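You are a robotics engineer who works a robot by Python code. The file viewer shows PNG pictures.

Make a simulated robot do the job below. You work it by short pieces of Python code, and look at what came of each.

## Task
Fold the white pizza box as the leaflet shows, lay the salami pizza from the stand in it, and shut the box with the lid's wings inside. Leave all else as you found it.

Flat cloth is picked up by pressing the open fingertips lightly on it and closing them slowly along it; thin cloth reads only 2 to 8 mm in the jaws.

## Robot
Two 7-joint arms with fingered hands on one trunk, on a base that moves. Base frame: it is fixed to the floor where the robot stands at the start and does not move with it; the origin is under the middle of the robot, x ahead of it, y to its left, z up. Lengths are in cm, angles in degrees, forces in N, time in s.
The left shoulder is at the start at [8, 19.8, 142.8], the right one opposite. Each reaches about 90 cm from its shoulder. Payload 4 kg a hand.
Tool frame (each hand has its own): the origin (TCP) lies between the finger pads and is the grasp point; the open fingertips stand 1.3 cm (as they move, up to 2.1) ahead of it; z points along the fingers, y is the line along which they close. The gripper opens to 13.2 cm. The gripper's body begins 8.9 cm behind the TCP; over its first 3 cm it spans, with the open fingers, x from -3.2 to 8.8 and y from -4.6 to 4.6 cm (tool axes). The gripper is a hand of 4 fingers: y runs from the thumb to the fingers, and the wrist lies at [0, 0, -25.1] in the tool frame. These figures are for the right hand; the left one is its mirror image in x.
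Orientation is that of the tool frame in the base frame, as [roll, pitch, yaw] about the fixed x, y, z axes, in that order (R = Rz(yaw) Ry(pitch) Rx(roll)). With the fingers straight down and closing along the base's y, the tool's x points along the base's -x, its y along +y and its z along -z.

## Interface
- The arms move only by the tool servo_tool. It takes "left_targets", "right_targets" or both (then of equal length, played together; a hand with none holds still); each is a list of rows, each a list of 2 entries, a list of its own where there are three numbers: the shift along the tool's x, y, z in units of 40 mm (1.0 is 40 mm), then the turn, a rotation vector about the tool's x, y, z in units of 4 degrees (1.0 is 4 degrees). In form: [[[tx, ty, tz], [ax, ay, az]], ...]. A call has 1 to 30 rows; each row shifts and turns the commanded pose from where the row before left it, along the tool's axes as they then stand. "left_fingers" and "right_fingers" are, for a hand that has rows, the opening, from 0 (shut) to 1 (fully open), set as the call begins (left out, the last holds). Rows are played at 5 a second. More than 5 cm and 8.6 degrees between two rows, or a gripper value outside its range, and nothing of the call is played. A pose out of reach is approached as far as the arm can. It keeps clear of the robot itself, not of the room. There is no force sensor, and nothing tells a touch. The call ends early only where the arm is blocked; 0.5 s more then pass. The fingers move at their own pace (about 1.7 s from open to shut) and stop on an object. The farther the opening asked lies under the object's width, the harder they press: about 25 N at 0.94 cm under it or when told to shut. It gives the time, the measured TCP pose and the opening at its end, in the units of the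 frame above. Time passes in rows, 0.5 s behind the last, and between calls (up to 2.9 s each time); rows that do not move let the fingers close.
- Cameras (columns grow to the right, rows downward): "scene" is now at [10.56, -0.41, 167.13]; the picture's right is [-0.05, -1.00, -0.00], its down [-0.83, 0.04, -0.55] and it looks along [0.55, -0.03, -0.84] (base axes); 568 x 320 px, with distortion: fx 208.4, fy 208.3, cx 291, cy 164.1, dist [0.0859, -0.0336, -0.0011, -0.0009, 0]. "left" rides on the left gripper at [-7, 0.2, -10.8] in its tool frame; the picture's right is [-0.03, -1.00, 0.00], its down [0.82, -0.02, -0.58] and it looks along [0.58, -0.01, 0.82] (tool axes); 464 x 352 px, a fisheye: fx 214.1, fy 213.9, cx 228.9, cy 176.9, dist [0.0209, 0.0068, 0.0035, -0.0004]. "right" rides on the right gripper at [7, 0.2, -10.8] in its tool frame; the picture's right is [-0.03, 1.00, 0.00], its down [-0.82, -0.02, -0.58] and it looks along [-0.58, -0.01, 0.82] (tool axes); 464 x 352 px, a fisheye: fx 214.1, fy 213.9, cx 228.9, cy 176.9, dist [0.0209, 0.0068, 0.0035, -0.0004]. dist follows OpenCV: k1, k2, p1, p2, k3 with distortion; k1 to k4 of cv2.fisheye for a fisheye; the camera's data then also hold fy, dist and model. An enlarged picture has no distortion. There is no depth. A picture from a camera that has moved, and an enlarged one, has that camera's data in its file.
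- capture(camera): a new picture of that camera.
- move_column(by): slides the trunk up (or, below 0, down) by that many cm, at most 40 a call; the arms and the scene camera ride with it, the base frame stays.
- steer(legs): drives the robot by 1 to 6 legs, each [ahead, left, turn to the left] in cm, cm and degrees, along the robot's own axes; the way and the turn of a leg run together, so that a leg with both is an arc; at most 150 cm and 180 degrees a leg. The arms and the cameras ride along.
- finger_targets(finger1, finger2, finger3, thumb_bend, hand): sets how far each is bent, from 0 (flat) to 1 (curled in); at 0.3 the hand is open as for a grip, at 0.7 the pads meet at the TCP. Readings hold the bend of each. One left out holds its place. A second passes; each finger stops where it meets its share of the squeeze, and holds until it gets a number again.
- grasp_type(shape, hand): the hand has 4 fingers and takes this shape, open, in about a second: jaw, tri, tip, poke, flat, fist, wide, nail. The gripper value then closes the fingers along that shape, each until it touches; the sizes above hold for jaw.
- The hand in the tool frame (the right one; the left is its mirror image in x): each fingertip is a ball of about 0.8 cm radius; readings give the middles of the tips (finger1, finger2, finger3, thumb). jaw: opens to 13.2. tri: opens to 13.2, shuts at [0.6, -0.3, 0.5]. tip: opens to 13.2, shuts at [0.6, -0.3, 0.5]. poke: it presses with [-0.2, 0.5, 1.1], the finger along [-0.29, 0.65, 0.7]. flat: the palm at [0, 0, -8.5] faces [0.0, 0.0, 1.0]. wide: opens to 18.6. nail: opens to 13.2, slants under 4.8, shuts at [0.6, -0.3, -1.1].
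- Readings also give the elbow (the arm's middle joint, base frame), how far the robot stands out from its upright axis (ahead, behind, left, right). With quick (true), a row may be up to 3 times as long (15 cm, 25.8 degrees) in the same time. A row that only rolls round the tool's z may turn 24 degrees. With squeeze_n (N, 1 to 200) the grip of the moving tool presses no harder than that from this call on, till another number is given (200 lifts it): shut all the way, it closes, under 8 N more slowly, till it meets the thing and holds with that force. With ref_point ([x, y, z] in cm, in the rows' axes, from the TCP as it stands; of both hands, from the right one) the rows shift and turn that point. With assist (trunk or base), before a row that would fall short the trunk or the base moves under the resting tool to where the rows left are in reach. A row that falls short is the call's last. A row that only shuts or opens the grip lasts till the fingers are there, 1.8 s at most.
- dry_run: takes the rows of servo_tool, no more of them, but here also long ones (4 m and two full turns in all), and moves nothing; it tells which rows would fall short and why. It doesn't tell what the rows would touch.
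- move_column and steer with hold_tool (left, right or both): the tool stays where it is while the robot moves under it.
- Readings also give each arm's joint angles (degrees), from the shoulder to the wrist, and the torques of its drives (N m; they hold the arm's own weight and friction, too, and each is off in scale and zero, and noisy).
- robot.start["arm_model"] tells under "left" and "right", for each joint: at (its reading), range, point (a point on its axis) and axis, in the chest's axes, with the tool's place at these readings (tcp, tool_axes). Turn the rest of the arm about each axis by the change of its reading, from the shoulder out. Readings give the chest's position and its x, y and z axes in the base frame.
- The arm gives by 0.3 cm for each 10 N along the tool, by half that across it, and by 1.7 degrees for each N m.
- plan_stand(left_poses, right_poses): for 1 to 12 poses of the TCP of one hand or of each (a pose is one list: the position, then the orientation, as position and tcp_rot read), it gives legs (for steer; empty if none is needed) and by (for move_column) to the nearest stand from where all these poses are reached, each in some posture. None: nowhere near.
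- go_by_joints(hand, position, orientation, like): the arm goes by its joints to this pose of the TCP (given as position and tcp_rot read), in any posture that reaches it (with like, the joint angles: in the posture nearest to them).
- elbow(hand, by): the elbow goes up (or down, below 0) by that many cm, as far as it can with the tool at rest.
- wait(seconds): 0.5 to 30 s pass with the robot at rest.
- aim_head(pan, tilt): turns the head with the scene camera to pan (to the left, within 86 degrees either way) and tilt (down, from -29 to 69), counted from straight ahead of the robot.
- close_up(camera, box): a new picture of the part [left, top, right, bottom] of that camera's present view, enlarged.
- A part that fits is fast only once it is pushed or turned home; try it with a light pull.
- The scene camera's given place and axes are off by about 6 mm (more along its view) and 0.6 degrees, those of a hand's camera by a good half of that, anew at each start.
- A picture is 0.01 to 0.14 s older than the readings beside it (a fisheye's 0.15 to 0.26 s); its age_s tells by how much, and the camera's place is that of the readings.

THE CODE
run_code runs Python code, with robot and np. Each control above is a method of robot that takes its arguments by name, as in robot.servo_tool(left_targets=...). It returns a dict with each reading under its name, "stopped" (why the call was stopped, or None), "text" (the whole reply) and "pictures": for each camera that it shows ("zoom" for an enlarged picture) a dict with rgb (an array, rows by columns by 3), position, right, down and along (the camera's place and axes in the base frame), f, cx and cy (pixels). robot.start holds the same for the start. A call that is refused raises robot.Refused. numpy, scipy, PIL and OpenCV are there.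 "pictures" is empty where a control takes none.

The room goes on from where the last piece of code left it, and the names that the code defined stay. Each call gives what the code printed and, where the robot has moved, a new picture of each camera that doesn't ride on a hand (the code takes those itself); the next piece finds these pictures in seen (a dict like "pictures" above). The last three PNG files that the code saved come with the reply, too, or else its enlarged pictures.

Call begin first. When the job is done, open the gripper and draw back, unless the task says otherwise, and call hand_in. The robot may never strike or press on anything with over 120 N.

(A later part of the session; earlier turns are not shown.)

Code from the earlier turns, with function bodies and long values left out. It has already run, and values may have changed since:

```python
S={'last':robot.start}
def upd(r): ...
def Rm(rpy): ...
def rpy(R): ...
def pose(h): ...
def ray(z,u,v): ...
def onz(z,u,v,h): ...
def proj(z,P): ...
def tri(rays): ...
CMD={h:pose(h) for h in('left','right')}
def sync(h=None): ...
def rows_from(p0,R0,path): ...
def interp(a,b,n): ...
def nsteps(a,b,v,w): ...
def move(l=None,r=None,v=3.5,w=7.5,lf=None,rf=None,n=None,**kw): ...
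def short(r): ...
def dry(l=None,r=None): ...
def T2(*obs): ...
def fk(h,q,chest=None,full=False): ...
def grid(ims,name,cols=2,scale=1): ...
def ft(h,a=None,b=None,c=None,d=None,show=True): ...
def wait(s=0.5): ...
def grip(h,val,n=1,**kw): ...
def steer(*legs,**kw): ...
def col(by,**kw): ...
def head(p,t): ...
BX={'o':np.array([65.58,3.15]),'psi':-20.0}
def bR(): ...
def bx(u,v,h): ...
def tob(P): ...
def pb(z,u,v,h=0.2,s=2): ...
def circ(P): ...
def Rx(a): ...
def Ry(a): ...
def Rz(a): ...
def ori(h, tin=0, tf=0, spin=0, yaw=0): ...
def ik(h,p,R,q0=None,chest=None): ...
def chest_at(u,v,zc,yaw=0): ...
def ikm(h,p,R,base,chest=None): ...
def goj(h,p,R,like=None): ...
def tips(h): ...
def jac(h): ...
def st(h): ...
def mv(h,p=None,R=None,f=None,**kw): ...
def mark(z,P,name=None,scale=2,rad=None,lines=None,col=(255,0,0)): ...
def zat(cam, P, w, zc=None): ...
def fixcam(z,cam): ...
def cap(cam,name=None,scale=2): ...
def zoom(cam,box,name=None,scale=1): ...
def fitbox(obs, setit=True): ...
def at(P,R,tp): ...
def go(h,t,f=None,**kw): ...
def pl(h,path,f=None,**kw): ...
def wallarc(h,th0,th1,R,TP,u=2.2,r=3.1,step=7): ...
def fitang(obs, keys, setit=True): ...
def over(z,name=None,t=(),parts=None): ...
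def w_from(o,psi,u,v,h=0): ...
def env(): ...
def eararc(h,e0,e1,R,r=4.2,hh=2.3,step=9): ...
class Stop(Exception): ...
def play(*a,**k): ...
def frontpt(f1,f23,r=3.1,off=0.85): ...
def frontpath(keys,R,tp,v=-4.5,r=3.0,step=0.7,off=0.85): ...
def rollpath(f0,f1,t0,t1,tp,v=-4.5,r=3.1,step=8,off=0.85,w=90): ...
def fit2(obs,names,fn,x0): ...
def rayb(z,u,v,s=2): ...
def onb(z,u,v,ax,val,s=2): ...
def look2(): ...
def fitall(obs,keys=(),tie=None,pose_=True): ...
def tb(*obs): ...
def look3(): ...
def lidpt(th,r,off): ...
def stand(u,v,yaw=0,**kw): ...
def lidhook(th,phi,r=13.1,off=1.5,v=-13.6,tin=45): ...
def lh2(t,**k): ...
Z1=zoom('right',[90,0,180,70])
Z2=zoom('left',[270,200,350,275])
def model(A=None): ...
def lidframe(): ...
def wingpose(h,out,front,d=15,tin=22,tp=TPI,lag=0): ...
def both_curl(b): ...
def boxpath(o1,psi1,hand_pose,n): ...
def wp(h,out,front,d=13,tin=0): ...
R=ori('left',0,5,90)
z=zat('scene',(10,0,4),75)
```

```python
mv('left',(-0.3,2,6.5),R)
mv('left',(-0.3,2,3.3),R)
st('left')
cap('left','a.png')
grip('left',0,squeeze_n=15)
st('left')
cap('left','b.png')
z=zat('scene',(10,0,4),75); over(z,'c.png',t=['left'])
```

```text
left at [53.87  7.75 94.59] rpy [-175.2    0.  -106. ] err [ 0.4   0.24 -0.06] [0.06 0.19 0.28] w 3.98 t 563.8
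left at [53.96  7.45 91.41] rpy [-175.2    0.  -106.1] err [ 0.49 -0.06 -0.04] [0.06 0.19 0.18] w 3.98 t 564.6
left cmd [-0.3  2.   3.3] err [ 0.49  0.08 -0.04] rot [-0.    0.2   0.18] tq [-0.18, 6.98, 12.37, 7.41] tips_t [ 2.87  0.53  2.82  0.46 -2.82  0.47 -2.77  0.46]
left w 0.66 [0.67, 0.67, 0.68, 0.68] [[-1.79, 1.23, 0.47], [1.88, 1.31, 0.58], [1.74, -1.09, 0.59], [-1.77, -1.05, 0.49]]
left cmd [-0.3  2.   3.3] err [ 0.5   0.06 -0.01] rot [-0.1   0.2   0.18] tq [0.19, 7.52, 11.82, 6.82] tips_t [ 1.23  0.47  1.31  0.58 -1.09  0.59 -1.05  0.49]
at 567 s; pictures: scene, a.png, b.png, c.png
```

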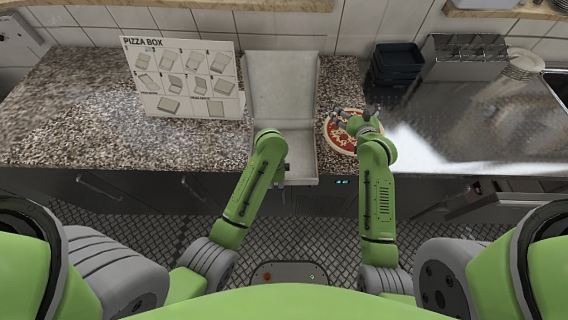

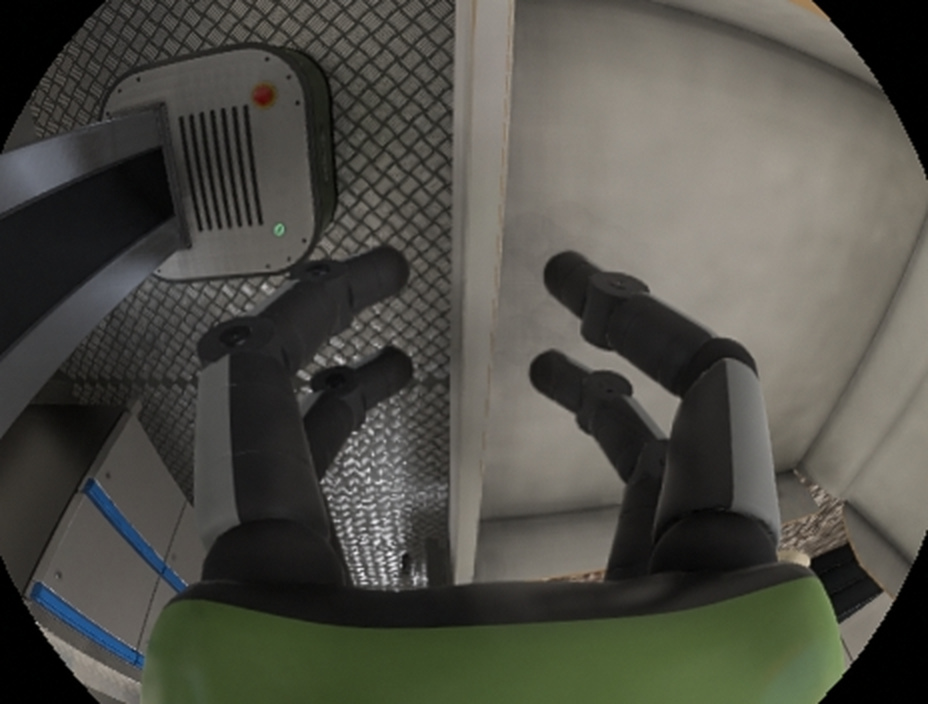

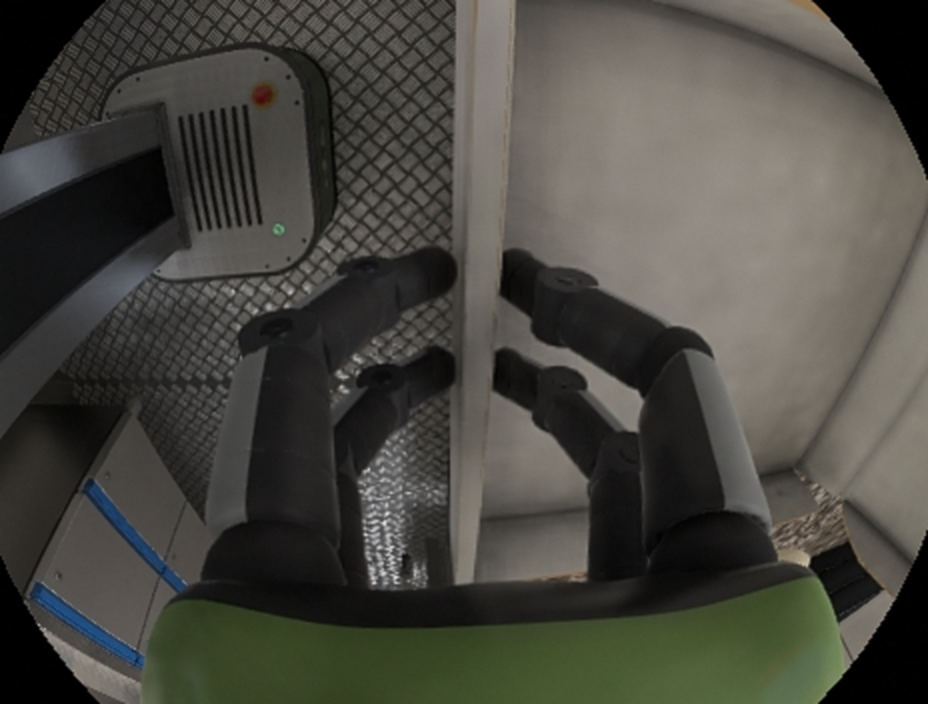

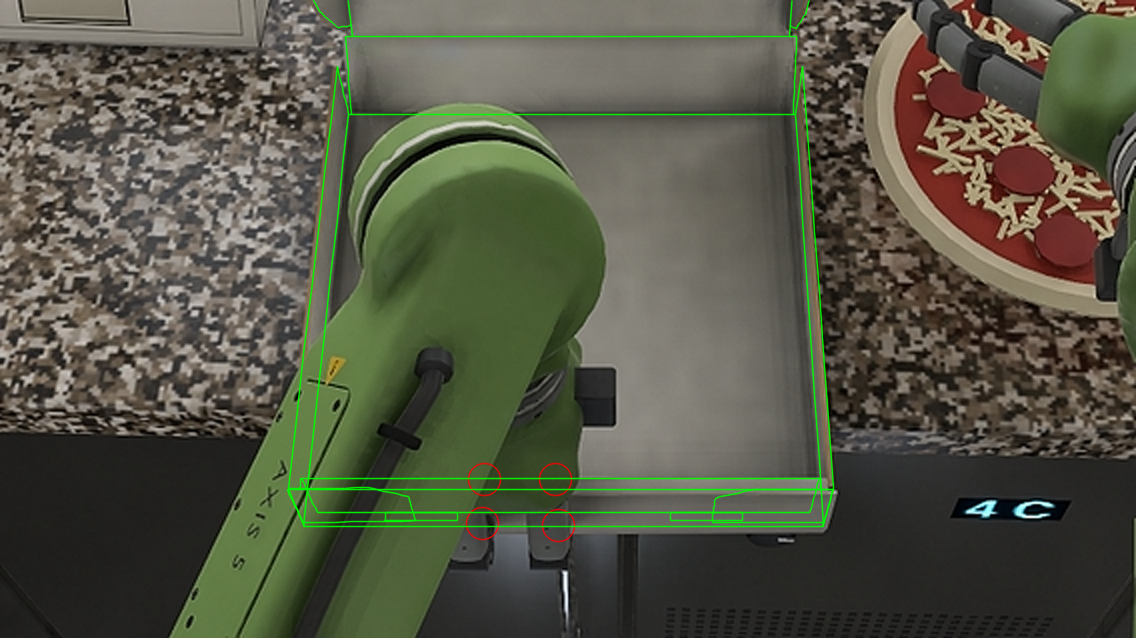

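```python
o1=bx(7.2,0.7,0)[:2]; psi1=-17.8
P=boxpath(o1,psi1,CMD['left'],10)
pl('left',P)
BX['o']=np.array(o1); BX['psi']=psi1
st('left')
env()
grip('left',0.3)
R=ori('left',0,5,90)
p=tob(CMD['left'][0]); print(p)
mv('left',(p[0],p[1],9),R)
mv('left',(p[0],p[1]+14,14),R)
z=zat('scene',(14,0,4),85); over(z,'a.png',t=['left'])
F3=z
```

```text
left at [60.88  5.99 91.43] rpy [-175.3    0.2 -107.6] err [ 0.25 -0.17 -0.02] [0.28 0.22 0.2 ] w 0.63 t 569.3
left cmd [-0.3  2.   3.3] err [ 0.29 -0.08 -0.02] rot [0.2 0.3 0.2] tq [-0.21, 10.54, 12.89, 7.5] tips_t [ 1.11  0.35  0.99  0.35 -0.89  0.5  -0.89  0.48]
edge [array([-1.43, 19.86,  0.  ]), array([ -1.54, -17.84,   0.  ])] pizza [ 16.55 -28.36   5.  ] leaf [array([23.57, 19.03,  0.  ]), array([39.36, 18.96, 26.4 ])] chest [-49.55  -5.05  49.15]
left w 3.97 [0.58, 0.58, 0.58, 0.58] [[-1.82, 2.76, 0.56], [1.75, 2.66, 0.53], [1.78, -2.69, 0.57], [-1.79, -2.81, 0.49]]
[-0.3  2.   3.3]
left at [60.73  5.93 96.91] rpy [-175.2    0.1 -107.6] err [ 0.1  -0.23 -0.24] [0.16 0.16 0.2 ] w 4.0 t 571.7
left at [ 65.31  19.36 102.03] rpy [-175.3    0.1 -107.6] err [ 0.4  -0.13 -0.12] [0.19 0.26 0.2 ] w 4.0 t 573.2
at 573 s; pictures: scene, a.png
```

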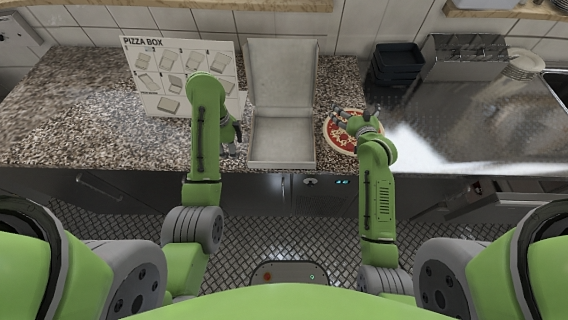

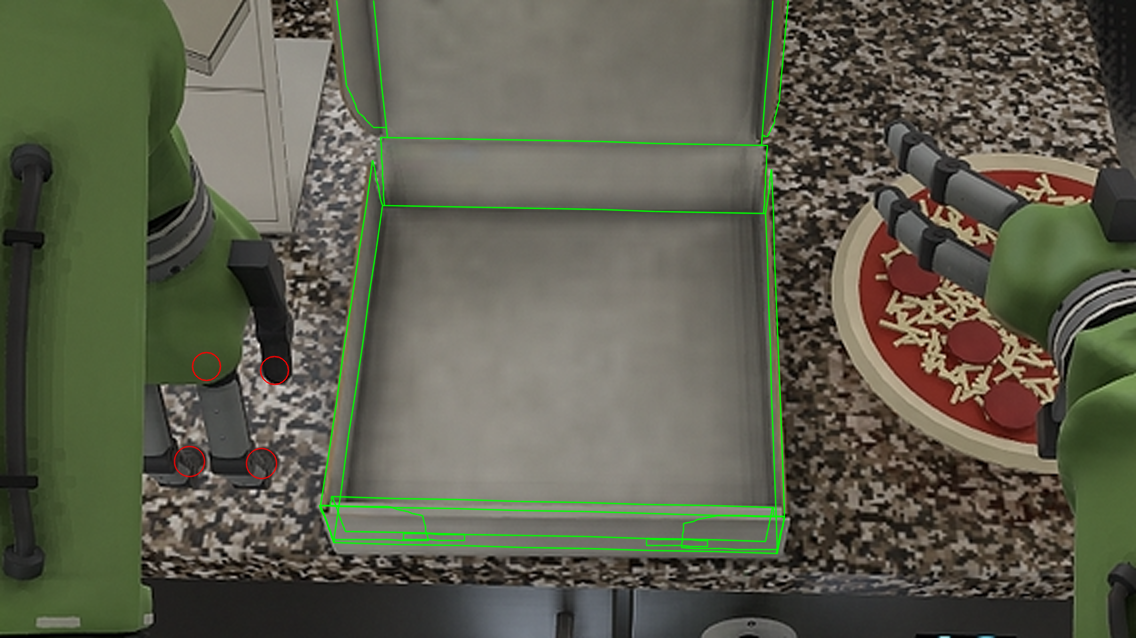

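```python
sync()
print(np.round(bR().T@CMD['right'][1],2), tob(CMD['right'][0]))
R=ori('right',0,55,0)
print(np.round(bR().T@R,2))
print(dry(r=[(bx(-3,-28.4,18),R),(bx(-3,-28.4,4),R)]))
```

```text
[[-0.35 -0.02  0.94]
 [-0.01  1.    0.02]
 [-0.94  0.   -0.35]] [ 12.96 -25.54  18.9 ]
[[-0.57 -0.    0.82]
 [ 0.    1.    0.  ]
 [-0.82  0.   -0.57]]
right hand would fall short: row 2 (row 2: the arm would meet the robot's body; short by 10.4 cm and 0.0 degrees; the last pose is in reach with the trunk moved by -15.0 cm; with assist the robot looks for a place from which the rows are in reach)
right fingertips at the last pose, as now bent (base frame): [[50.3, -14.6, 90.5], [52.3, -15.3, 93.4], [47.8, -29.4, 93.4], [45.7, -28.7, 90.4]]
at 573 s; pictures: scene
```

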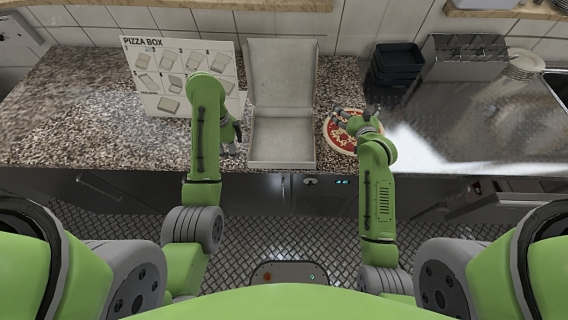

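```python
for tf,u,h in ((35,-2,2.5),(40,-1,3),(30,-2,2.5),(40,0,3)):
    R=ori('right',0,tf,0)
    print(tf,u,h, 'cam',np.round(tob(bx(u,-28.4,h)+R@np.array([7,0.2,-10.8])),1))
    print(dry(r=[(bx(u,-28.4,18),R),(bx(u,-28.4,h),R)]))
```

```text
35 -2 2.5 cam [-13.9 -28.2   7.3]
every row is in reach
right fingertips at the last pose, as now bent (base frame): [[50.8, -14.7, 89.3], [53.6, -15.7, 91.3], [49.0, -29.8, 91.3], [46.1, -28.8, 89.3]]
40 -1 3 cam [-13.3 -28.2   6.8]
every row is in reach
right fingertips at the last pose, as now bent (base frame): [[51.8, -15.0, 89.7], [54.5, -16.0, 91.9], [49.9, -30.1, 92.0], [47.2, -29.2, 89.7]]
30 -2 2.5 cam [-13.5 -28.2   8.4]
every row is in reach
right fingertips at the last pose, as now bent (base frame): [[50.6, -14.7, 89.4], [53.6, -15.7, 91.1], [49.1, -29.8, 91.1], [46.0, -28.8, 89.4]]
40 0 3 cam [-12.3 -28.2   6.8]
every row is in reach
right fingertips at the last pose, as now bent (base frame): [[52.8, -15.3, 89.7], [55.4, -16.3, 91.9], [50.9, -30.4, 92.0], [48.1, -29.5, 89.7]]
at 573 s; pictures: scene
```

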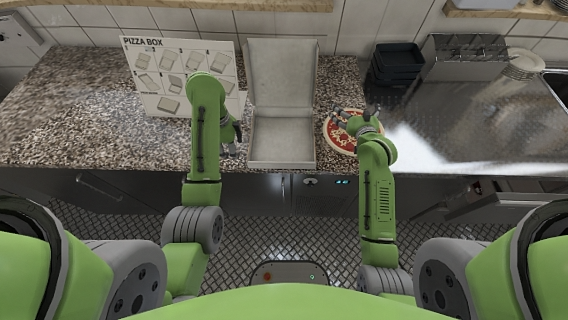

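```python
R=ori('right',0,45,0)
d=dry(r=[(bx(-1,-28.4,18),R),(bx(-1,-28.4,3.2),R)])
print(d)
if 'short' in str(d): R=ori('right',0,40,0)
mv('right',(-1,-28.4,18),R,f=1.0)
mv('right',(-1,-28.4,3.2),R)
st('right')
cap('right','a.png')
Z1=zat('right',(14,-28.4,4),120); mark(Z1,[],'b.png')
Z2=zat('right',(16.5,-17,4.5),35); mark(Z2,[],'c.png')
```

```text
every row is in reach
right fingertips at the last pose, as now bent (base frame): [[51.9, -15.1, 89.8], [54.4, -16.0, 92.3], [49.9, -30.1, 92.3], [47.3, -29.2, 89.8]]
STOPPED stopped in row 4 (right hand): the arm was blocked (arm near the robot's body); the commanded pose is now the measured one ["stopped in row 4 (right hand): the arm was blocked (arm near the robot's body); the commanded pose is now the measured one"]
right at [ 59.17 -23.33 106.75] rpy [180.   59.7 162.9] err [ 8.5  -0.76  0.6 ] [ -4.41 -14.02   0.7 ] w 13.21 t 574.8
Traceback (most recent call last):
  File "code109", line 5, in <module>
    mv('right',(-1,-28.4,18),R,f=1.0)
    ~~^^^^^^^^^^^^^^^^^^^^^^^^^^^^^^^
  File "code20", line 12, in mv
    return move(l=t,lf=f,**kw) if h=='left' else move(r=t,rf=f,**kw)
                                                 ~~~~^^^^^^^^^^^^^^^
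  File "code5", line 53, in move
    return play(interp(CMD['left'],l,n) if l is not None else None,interp(CMD['right'],r,n) if r is not None else None,lf,rf,**kw)
  File "code47", line 9, in play
    raise Stop('move stopped')
Stop: move stopped
at 575 s; pictures: scene
```

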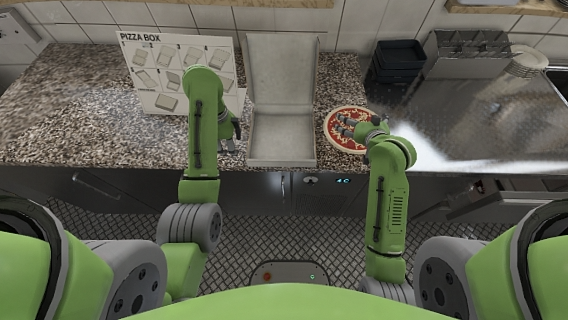

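```python
sync()
print(S['last']['right'] if 'right' in S['last'] else list(S['last'].keys()))
stand(-58,-10,0)
sync(); env(); st('right'); st('left')
R=ori('right',0,45,0)
print(dry(r=[(bx(-1,-28.4,18),R),(bx(-1,-28.4,3.2),R)]))
```

```text
['stopped', 'text', 'clock', 'left_position', 'left_tcp_rot', 'left_gripper_width', 'left_shape', 'left_bend', 'left_fingertips', 'left_joint angles', 'left_joint torques', 'left_elbow', 'right_position', 'right_tcp_rot', 'right_gripper_width', 'right_shape', 'right_bend', 'right_fingertips', 'right_joint angles', 'right_joint torques', 'right_elbow', "right joints allow a turn about the tool's z of", 'trunk travel left (down, up)', 'robot x, y, heading', 'stands out', 'chest position', 'chest axes', 'head pan, tilt', 'stopped in row 4 (right hand)', 'pictures']
base [1.69, 12.86, -17.7] None []
stand [-58.47  -9.64] 0.10000000000000142
edge [array([-1.43, 19.86,  0.  ]), array([ -1.54, -17.84,   0.  ])] pizza [ 16.55 -28.36   5.  ] leaf [array([23.57, 19.03,  0.  ]), array([39.36, 18.96, 26.4 ])] chest [-58.38 -10.1   47.5 ]
right cmd [ -1.96 -32.88  18.72] err [0. 0. 0.] rot [0. 0. 0.] tq [0.37, 6.4, 12.43, 8.84] tips_t [ 7.47  0.51  7.46  0.59 -7.37  0.61 -7.47  0.52]
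left cmd [-7.98  9.83 13.95] err [0. 0. 0.] rot [0. 0. 0.] tq [0.06, 10.32, 13.19, 6.61] tips_t [ 2.76  0.56  2.81  0.48 -2.69  0.57 -2.81  0.49]
every row is in reach
right fingertips at the last pose, as now bent (base frame): [[52.1, -15.1, 89.7], [54.5, -16.0, 92.1], [50.0, -30.1, 92.1], [47.5, -29.3, 89.6]]
at 577 s; pictures: scene
```

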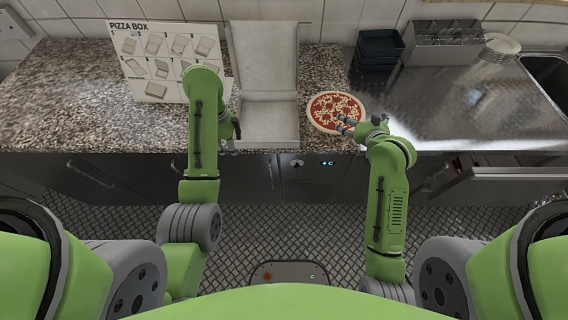

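```python
mv('right',(-1,-28.4,16),R,f=1.0)
mv('right',(-1,-28.4,3.4),R)
st('right')
cap('right','a.png')
Z1=zat('right',(14,-28.4,4),120); mark(Z1,[],'b.png')
Z2=zat('right',(12.5,-17,4.5),35); mark(Z2,[],'c.png')
```

```text
right at [ 50.41 -22.64 104.15] rpy [-179.9   44.9  162.6] err [-0.26 -0.07  0.  ] [-0.04  0.12  0.33] w 13.21 t 578.4
right at [ 50.55 -22.64  91.56] rpy [-179.8   45.   162.7] err [-0.12 -0.07  0.01] [-0.13  0.04  0.36] w 13.21 t 579.7
right cmd [ -1.  -28.4   3.4] err [-0.1  -0.1   0.01] rot [-0.14 -0.    0.36] tq [0.62, 7.33, 12.75, 9.01] tips_t [ 7.47  0.51  7.46  0.59 -7.37  0.61 -7.47  0.52]
at 580 s; pictures: scene, a.png, b.png, c.png
```

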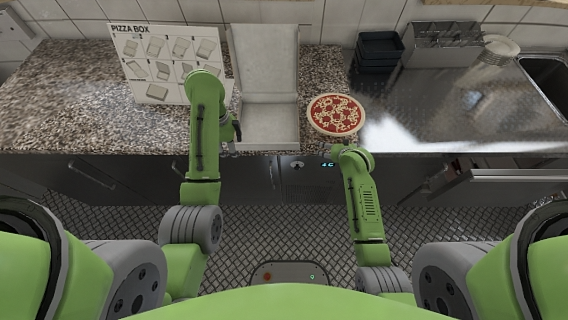

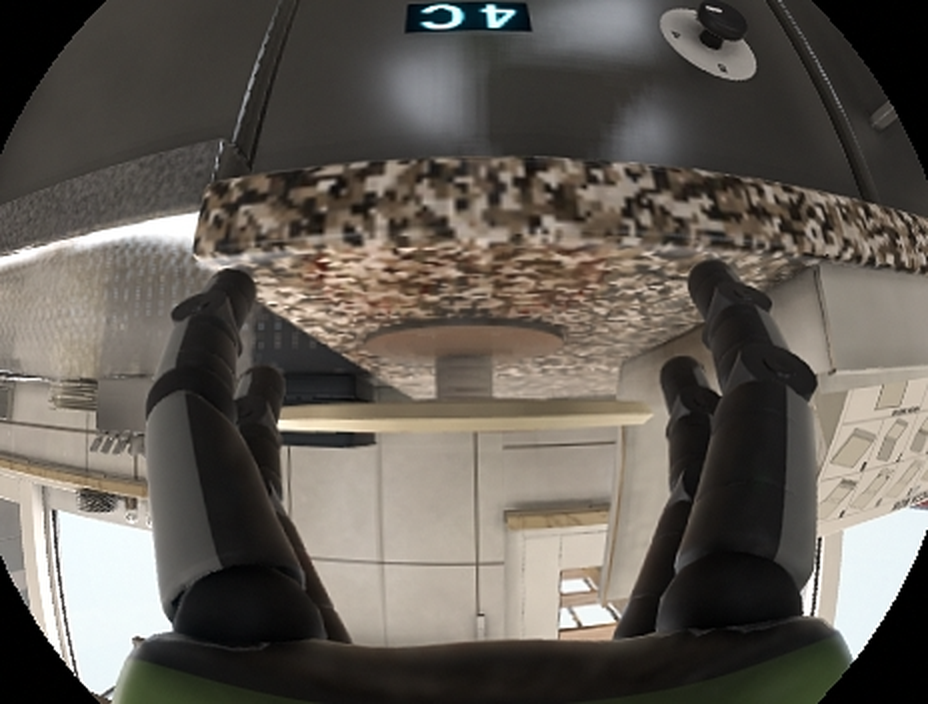

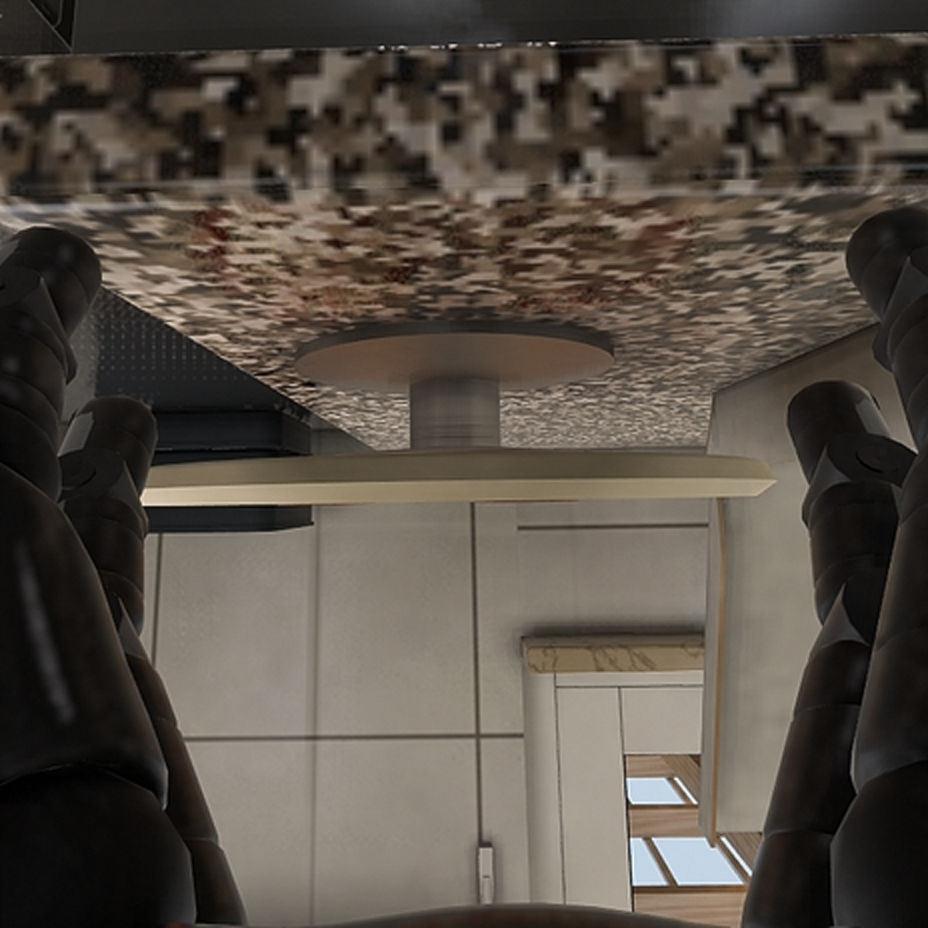

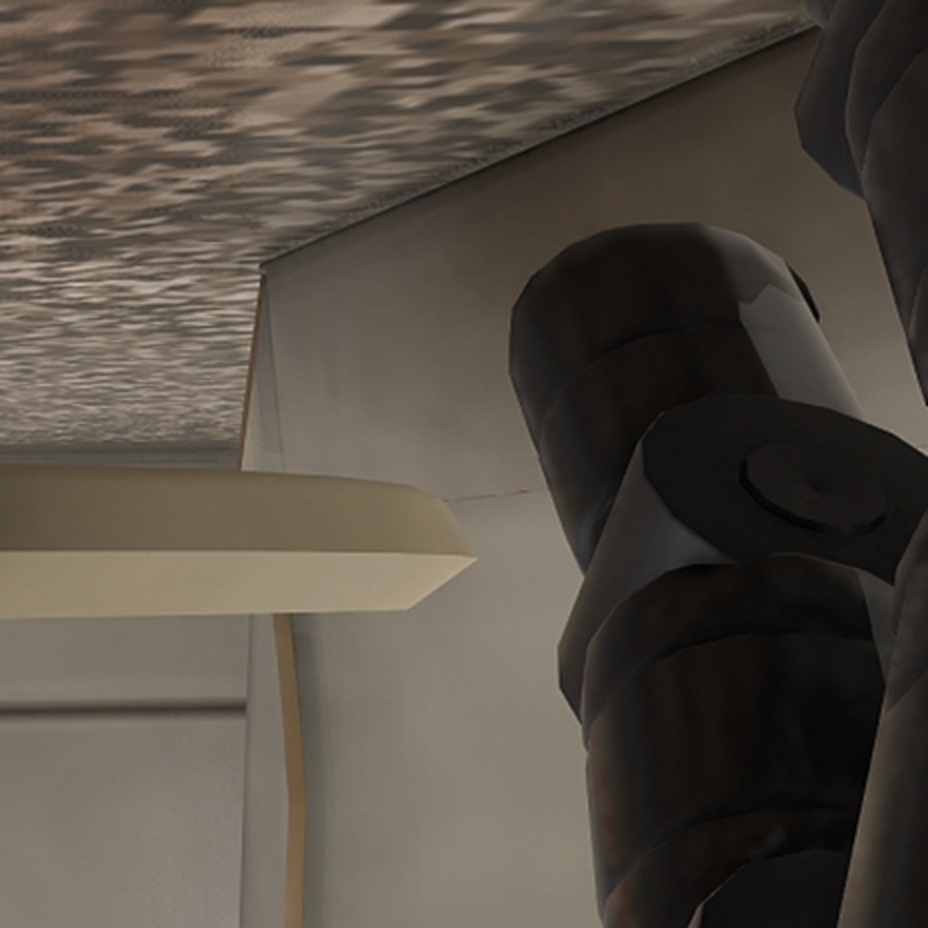

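```python
import inspect
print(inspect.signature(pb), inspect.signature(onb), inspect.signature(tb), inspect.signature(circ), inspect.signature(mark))
def rayb(z,x,y,sc=2):
    d=np.array(z['along'])+np.array(z['right'])*((x/sc-z['cx'])/z['f'])+np.array(z['down'])*((y/sc-z['cy'])/z['f'])
    return tob(np.array(z['position'])), bR().T@d
def atu(z,x,y,u):
    o,d=rayb(z,x,y); t=(u-o[0])/d[0]; return np.round(o+t*d,2)
print(rayb(Z1,464,464)[0], Z1['rgb'].shape)
print('bottom front',atu(Z1,460,449,4.75),'ridge',atu(Z1,460,479,4.4),'top',atu(Z1,460,500,5.1))
print('left tangent',atu(Z1,776,481,11.8))
print('Z2 ridge',atu(Z2,477,558,11.8),'bot',atu(Z2,445,500,11.8),'top',atu(Z2,410,608,11.8))
print('foot',atu(Z1,297,365,15.3),atu(Z1,614,355,15.3),'stem',atu(Z1,411,420,16.5),atu(Z1,499,420,16.5))
print('foot front',pb(Z1,455,320,0))
Z3=zat('scene',(16.5,-28.4,5),40); mark(Z3,[(16.55+12.15*np.cos(a),-28.36+12.15*np.sin(a),5.1) for a in np.radians(np.arange(0,360,30))],'a.png')
```

```text
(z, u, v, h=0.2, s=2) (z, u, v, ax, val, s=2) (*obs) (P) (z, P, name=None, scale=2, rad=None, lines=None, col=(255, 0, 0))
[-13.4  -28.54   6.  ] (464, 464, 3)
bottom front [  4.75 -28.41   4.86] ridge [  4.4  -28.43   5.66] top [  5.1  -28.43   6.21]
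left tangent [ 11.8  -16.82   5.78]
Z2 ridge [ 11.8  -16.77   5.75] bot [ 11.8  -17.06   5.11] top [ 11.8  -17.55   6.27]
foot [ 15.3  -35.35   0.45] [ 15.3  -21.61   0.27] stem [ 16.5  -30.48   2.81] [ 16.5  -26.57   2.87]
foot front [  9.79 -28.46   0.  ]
at 580 s; pictures: a.png
```

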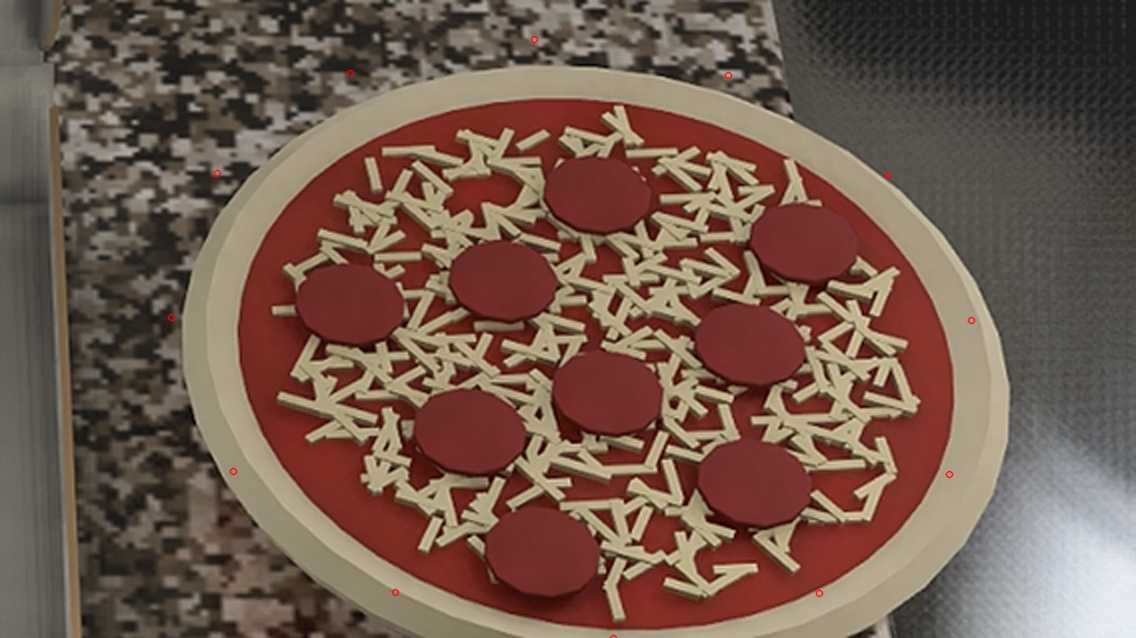

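```python
im=Z3['rgb'].astype(int)
import cv2
mask=((im[:,:,0]>105)&(im[:,:,1]>95)&(im[:,:,2]<im[:,:,0]-15)|((im[:,:,0]>im[:,:,1]+40))).astype(np.uint8)
mask=cv2.morphologyEx(mask,cv2.MORPH_OPEN,np.ones((5,5),np.uint8))
n,lab,stt,_=cv2.connectedComponentsWithStats(mask)
pts=[(183,340),(200,425),(240,498),(320,575),(420,625),(830,622),(930,575),(990,490),(1009,410),(990,310),(940,235),(215,230),(290,143)]
for hh in (5.2,5.5,5.8):
    P=np.array([pb(Z3,x,y,hh) for x,y in pts]); print(hh,circ(P))
mark(Z3,[pb(Z3,x,y,5.5) for x,y in pts],'a.png')
print(np.round(bR().T@ori('left',15,0,0,45),2)); print(np.round(bR().T@ori('right',15,0,0,45),2))
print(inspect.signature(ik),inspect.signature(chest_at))
print(S['last']['left_joint angles'],S['last']['right_joint angles'])
```

```text
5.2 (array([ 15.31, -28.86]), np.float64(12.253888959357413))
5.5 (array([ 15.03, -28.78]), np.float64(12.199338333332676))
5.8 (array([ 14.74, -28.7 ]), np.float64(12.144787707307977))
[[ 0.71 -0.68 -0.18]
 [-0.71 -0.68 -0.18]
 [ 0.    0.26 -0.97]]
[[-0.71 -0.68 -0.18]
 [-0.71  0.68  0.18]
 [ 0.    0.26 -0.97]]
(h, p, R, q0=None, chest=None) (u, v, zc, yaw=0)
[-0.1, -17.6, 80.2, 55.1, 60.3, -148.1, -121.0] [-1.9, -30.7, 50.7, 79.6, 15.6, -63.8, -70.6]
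at 580 s; pictures: a.png
```

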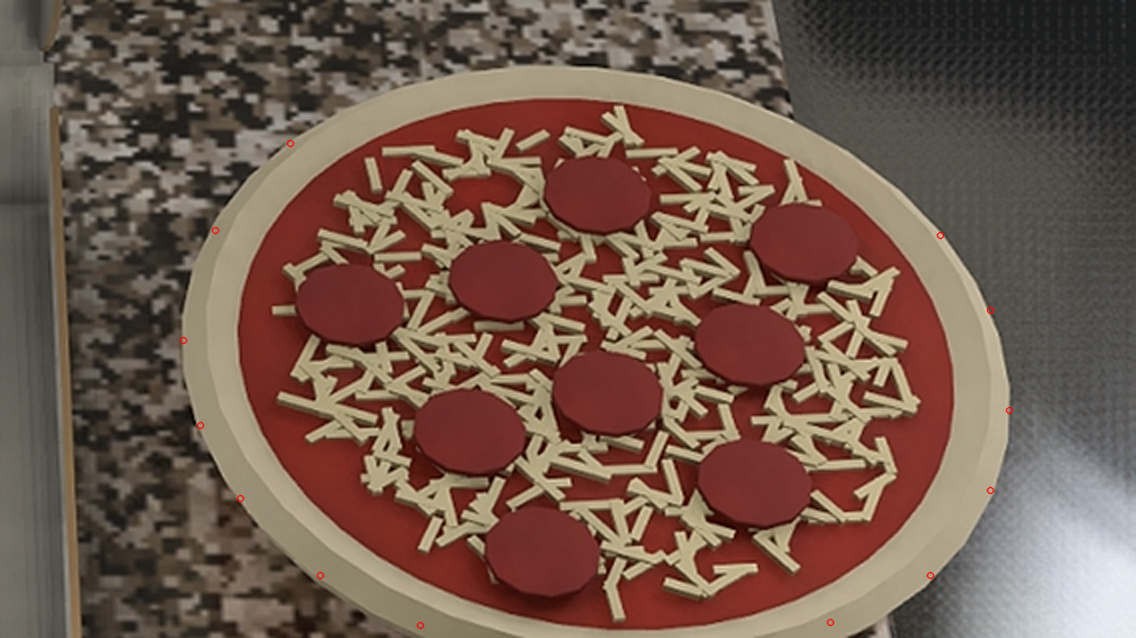

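```python
PC=np.array([15.3,-28.65]); 
def pzpose(h,c,hh,r,tin=15,yaw=45):
    R=ori(h,tin,0,0,yaw)
    a=np.radians(yaw); out=np.array([-np.sin(a),np.cos(a)])*(1 if h=='left' else -1)
    p=np.array(c)+r*out
    return at((p[0],p[1],hh),R,np.array([0,-7.4,0.5]))
print(pzpose('left',PC,5.3,13))
am=robot.start['arm_model']
try:
    print([j['range'] for j in am['left']['joints']])
except Exception as e: print(am['left'].keys() if hasattr(am['left'],'keys') else am['left'][0])
for yaw in (45,-45):
  for cu,cz in ((-42,137),(-38,137),(-42,145)):
    for h in ('left','right'):
        p,R=pzpose(h,PC,5.3,13,15,yaw)
        print(yaw,cu,cz,h,ik(h,p,R,None,chest_at(cu,-28,cz)))
```

```text
(array([ 53.93, -19.44,  95.85]), array([[ 0.46, -0.86, -0.23],
       [-0.89, -0.44, -0.12],
       [ 0.  ,  0.26, -0.97]]))
dict_keys(['at', 'range', 'point', 'axis', 'slides', 'tcp', 'tool_axes'])
45 -42 137 left (array([ -16.23,  -20.85,   87.9 ,   33.37,   65.53, -137.02,  -63.65]), 0.0011079426339941187)
45 -42 137 right (array([  -9.95,   43.27,   28.23,   19.94,   55.96, -124.42,  -80.29]), 0.003615123247795364)
45 -38 137 left (array([ -17.93,  -33.66,   94.15,   40.28,   65.69, -136.92,  -61.93]), 0.0010912704682628418)
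45 -38 137 right (array([ -10.67,   26.1 ,   48.04,   21.17,   59.99, -130.38,  -74.96]), 0.0025772556896551213)
45 -42 145 left (array([ -16.23,  -16.6 ,   70.3 ,   39.63,   57.3 , -125.18,  -73.18]), 0.0008051837188007108)
45 -42 145 right (array([  -9.96,   55.28,    2.87,   20.37,   45.75, -105.79,  -93.08]), 0.010936890472176952)
-45 -42 137 left (array([-11.14,  48.53,  22.14,  19.15,  36.09, -92.55,  -7.21]), 0.00533361629523262)
-45 -42 137 right (array([ -14.12,  -17.5 ,   78.88,   42.72,   43.81, -111.18,    6.3 ]), 0.0023815745514504864)
-45 -38 137 left (array([-11.93,  30.  ,  42.51,  22.68,  38.73, -99.44,  -2.68]), 0.0028483108346126617)
-45 -38 137 right (array([ -15.59,  -29.69,   85.32,   48.84,   43.62, -111.45,    7.9 ]), 0.002399929586398076)
-45 -42 145 left (array([-11.16,  66.67, -11.21,  18.79,  29.47, -72.39, -17.25]), 0.28596673388596433)
-45 -42 145 right (array([-14.13, -13.65,  63.25,  46.2 ,  38.44, -99.8 ,  -0.24]), 0.0019617120428748673)
at 580 s; pictures: none, as the robot has not moved
```

```python
print(am['left']['range'])
mv('right',(-2,-28.4,20),ori('right',0,40,0))
mv('left',(-8,9.8,20))
c0=PC+np.array([-21.4,18.9])
L=pzpose('left',c0,17,15); Rr=pzpose('right',c0,17,15)
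print(tob(L[0]),tob(Rr[0]))
print(dry(l=[L],r=[Rr]))
```

```text
[[-107.0, 107.0], [-66.0, 124.0], [-26.0, 95.0], [2.0, 147.0], [-164.0, 164.0], [-164.0, 164.0], [-172.0, 172.0]]
right at [ 49.59 -22.25 108.15] rpy [-179.8   40.3  162.5] err [-0.13  0.02  0.  ] [-0.24 -0.24  0.17] w 13.21 t 581.1
left at [ 56.01  16.05 108.11] rpy [-175.2    0.1 -109. ] err [ 0.32  0.11 -0.04] [-0.09  0.03 -0.  ] w 4.0 t 582.1
[-21.67  -4.11  19.4 ] [ -0.46 -15.39  19.4 ]
left hand would fall short: row 1 (row 1: joint 3, 6 at its end (1 is at the shoulder); short by 16.5 cm and 43.0 degrees; no clear posture reaches the last pose from here; it does with the base -7.1 cm ahead and 7.1 to the left; it does with the tool turned by [-4.0, -14.0, 3.0] degrees about the base axes; with assist the robot looks for a place from which the rows are in reach)
left fingertips at the last pose, as now bent (base frame): [[35.2, 7.2, 107.8], [36.9, 4.0, 107.8], [41.6, 6.4, 106.3], [40.0, 9.7, 106.3]]
right fingertips at the last pose, as now bent (base frame): [[50.2, -4.6, 108.9], [53.4, -3.0, 108.8], [60.0, -15.7, 105.0], [56.7, -17.4, 105.1]]
at 582 s; pictures: scene
```

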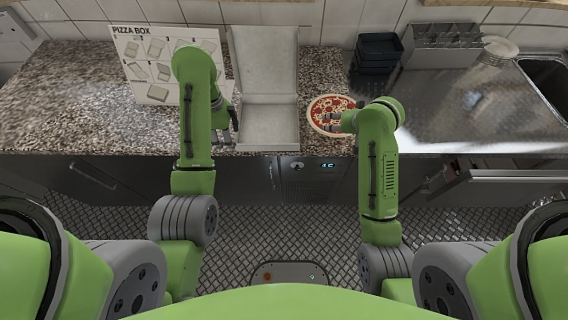

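```python
def pzpose(h,c,hh,r,tin=15,yaw=45):
    R=ori(h,tin,0,0,-yaw if h=='left' else yaw)
    a=np.radians(yaw); out=np.array([-np.sin(a),np.cos(a)])*(1 if h=='left' else -1)
    p=np.array(c)+r*out
    return at((p[0],p[1],hh),R,np.array([0,-7.4,0.5]))
for yaw in (45,-45):
  for cu,cz in ((-42,137),(-37,137),(-37,145)):
    for h in ('left','right'):
      for hh in (1,17):
        p,R=pzpose(h,PC,hh,13,15,yaw)
        q,e=ik(h,p,R,None,chest_at(cu,-28,cz))
        print(yaw,cu,cz,h,hh,np.round(tob(p),1),np.round(q),round(e,2))
L=pzpose('left',c0,17,15); Rr=pzpose('right',c0,17,15)
print(tob(L[0]),tob(Rr[0]))
print(dry(l=[L],r=[Rr]))
```

```text
45 -42 137 left 1 [ 11.1 -24.4   3.4] [ -16.  -17.   78.   36.   38. -100.    2.] 0.0
45 -42 137 left 17 [ 11.1 -24.4  19.4] [ -16.  -14.   95.   34.   53. -129.   19.] 0.0
45 -42 137 right 1 [ 19.5 -32.9   3.4] [ -10.   47.   16.   24.   52. -117.  -86.] 0.01
45 -42 137 right 17 [ 19.5 -32.9  19.4] [ -10.   45.   44.   14.   71. -145.  -63.] 0.0
45 -37 137 left 1 [ 11.1 -24.4   3.4] [ -18.  -32.   85.   44.   38. -101.    4.] 0.0
45 -37 137 left 17 [ 11.1 -24.4  19.4] [ -18.  -26.   95.   52.   59. -137.   28.] 0.0
45 -37 137 right 1 [ 19.5 -32.9   3.4] [ -11.   24.   39.   30.   58. -127.  -77.] 0.0
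45 -37 137 right 17 [ 19.5 -32.9  19.4] [ -11.   27.   69.   10.   75. -150.  -58.] 0.0
45 -37 145 left 1 [ 11.1 -24.4   3.4] [-18. -26.  72.  41.  33. -88.  -2.] 0.0
45 -37 145 left 17 [ 11.1 -24.4  19.4] [ -18.  -33.   95.   46.   45. -115.   12.] 0.0
45 -37 145 right 1 [ 19.5 -32.9   3.4] [ -11.   32.   22.   28.   48. -110.  -90.] 0.0
45 -37 145 right 17 [ 19.5 -32.9  19.4] [ -11.   23.   55.   24.   68. -141.  -66.] 0.0
-45 -42 137 left 1 [ 19.5 -24.4   3.4] [ -11.   49.   18.   18.   50. -113.  -87.] 0.01
-45 -42 137 left 17 [ 19.5 -24.4  19.4] [ -11.   46.   45.   10.   68. -141.  -66.] 0.0
-45 -42 137 right 1 [ 11.1 -32.9   3.4] [ -14.  -15.   68.   47.   41. -106.    3.] 0.0
-45 -42 137 right 17 [ 11.1 -32.9  19.4] [ -14.  -15.   95.   36.   55. -130.   19.] 0.0
-45 -37 137 left 1 [ 19.5 -24.4   3.4] [ -12.   25.   45.   21.   55. -122.  -80.] 0.0
-45 -37 137 left 17 [ 19.5 -24.4  19.4] [ -12.   28.   69.    7.   72. -146.  -60.] 0.0
-45 -37 137 right 1 [ 11.1 -32.9   3.4] [ -16.  -29.   75.   55.   41. -107.    6.] 0.0
-45 -37 137 right 17 [ 11.1 -32.9  19.4] [ -16.  -28.   95.   54.   60. -138.   27.] 0.0
-45 -37 145 left 1 [ 19.5 -24.4   3.4] [ -12.   33.   26.   20.   46. -106.  -91.] 0.0
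-45 -37 145 left 17 [ 19.5 -24.4  19.4] [ -12.   23.   58.   17.   64. -135.  -69.] 0.0
-45 -37 145 right 1 [ 11.1 -32.9   3.4] [-16. -23.  61.  54.  36. -94.  -1.] 0.0
-45 -37 145 right 17 [ 11.1 -32.9  19.4] [ -16.  -33.   91.   51.   47. -118.   13.] 0.0
[-11.74  -4.11  19.4 ] [ -0.46 -15.39  19.4 ]
every row is in reach
left fingertips at the last pose, as now bent (base frame): [[47.7, 0.6, 107.8], [50.9, 2.2, 107.8], [48.5, 6.9, 106.3], [45.2, 5.4, 106.3]]
right fingertips at the last pose, as now bent (base frame): [[50.2, -4.6, 108.9], [53.4, -3.0, 108.8], [60.0, -15.7, 105.0], [56.7, -17.4, 105.1]]
at 582 s; pictures: scene
```

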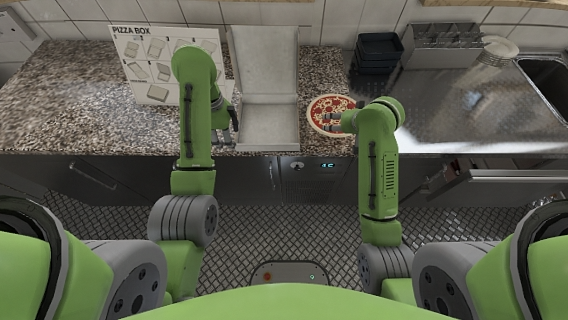

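```python
ft('left',0.87,0.87,0.3,0.3); ft('right',0.87,0.87,0.3,0.3)
c0=PC+np.array([-18.9,18.9])
L=pzpose('left',c0,15,15); Rr=pzpose('right',c0,15,15)
move(l=L,r=Rr,v=3,w=6)
st('left'); st('right')
print(S['last']['left_joint angles'],S['last']['right_joint angles'])
cap('left','a.png'); cap('right','b.png')
```

```text
[0.76, 0.76, 0.43, 0.5] [[-1.74, -0.02, -0.5], [1.79, 0.05, -0.43], [1.83, -5.24, 0.58], [-1.68, -5.37, 0.82]]
[0.59, 0.59, 0.3, 0.32] [[1.83, 2.43, 1.02], [-1.78, 2.39, 0.99], [-1.78, -7.37, 0.61], [1.91, -7.47, 0.52]]
left at [ 50.38   3.15 105.37] rpy [164.9   0.4  27.4] err [ 0.13  0.07 -0.18] [-0.27  0.31  0.2 ] w 4.87 t 589.8
right at [ 57.6  -10.98 105.55] rpy [ 165.     0.  -152.4] err [0.05 0.14 0.  ] [0.  0.  0.4] w 4.87 t 589.8
left cmd [-9.24 -4.11 17.4 ] err [ 0.1   0.11 -0.18] rot [-0.35  0.21  0.2 ] tq [0.12, 8.03, 13.46, 7.19] tips_t [-1.64 -2.03 -1.6  -1.98 -7.42  0.59 -7.48  0.6 ]
right cmd [  2.04 -15.39  17.4 ] err [0.01 0.15 0.  ] rot [0.  0.  0.4] tq [1.28, 19.96, 15.18, 8.23] tips_t [-1.64 -1.99 -1.56 -2.09 -7.37  0.61 -7.47  0.52]
[-14.3, -27.5, 96.6, 50.5, 59.0, -135.5, 23.2] [-9.6, 37.5, 56.5, 8.3, 69.6, -143.4, -65.2]
at 590 s; pictures: scene, a.png, b.png
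```

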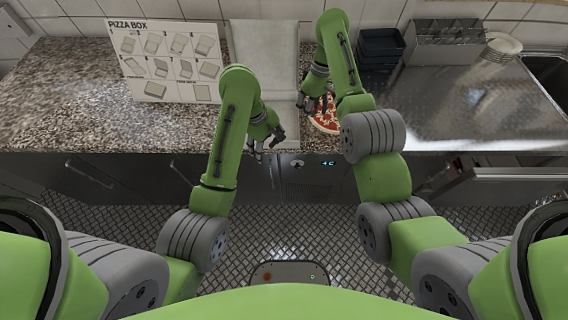

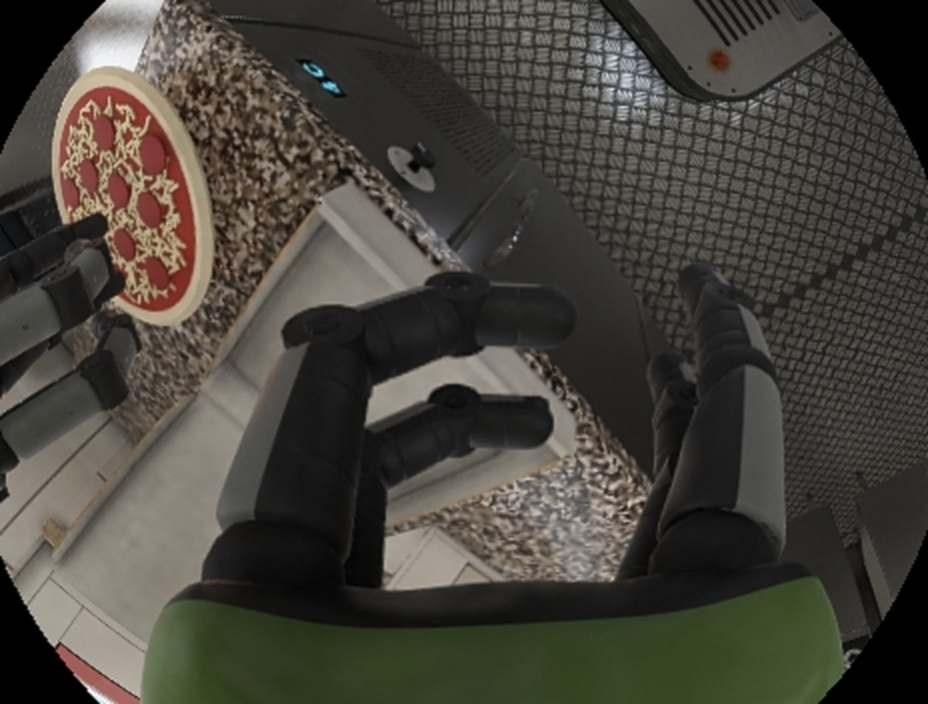

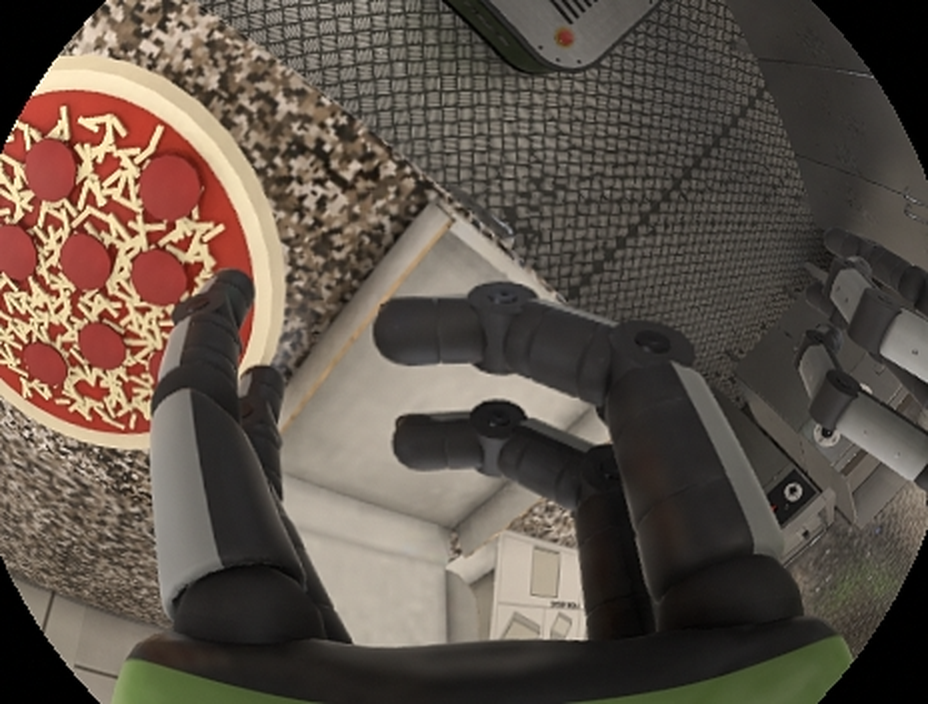

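```python
stand(-39.5,-28.5,0)
sync(); env(); st('left'); st('right')
A=cap('left','a.png'); B=cap('right','b.png')
z=zat('scene',(15.3,-28.6,5),70)
ring=lambda c,hh,r=12.15:[(c[0]+r*np.cos(a),c[1]+r*np.sin(a),hh) for a in np.radians(np.arange(0,360,15))]
mark(z,ring(PC,5.35),'c.png')
```

```text
base [13.98, -11.25, -17.7] None []
stand [-39.4  -28.84] 0.10000000000000142
edge [array([-1.43, 19.86,  0.  ]), array([ -1.54, -17.84,   0.  ])] pizza [ 16.55 -28.36   5.  ] leaf [array([23.57, 19.03,  0.  ]), array([39.36, 18.96, 26.4 ])] chest [-38.72 -28.84  47.33]
left cmd [ 10.01 -22.79  17.27] err [0. 0. 0.] rot [0. 0. 0.] tq [-0.51, 8.25, 13.85, 7.2] tips_t [-1.64 -2.03 -1.6  -1.98 -7.42  0.59 -7.48  0.6 ]
right cmd [ 21.16 -34.38  17.25] err [0. 0. 0.] rot [0. 0. 0.] tq [0.65, 20.57, 15.5, 8.04] tips_t [-1.64 -1.99 -1.56 -2.09 -7.37  0.61 -7.47  0.52]
at 592 s; pictures: scene, a.png, b.png, c.png
```

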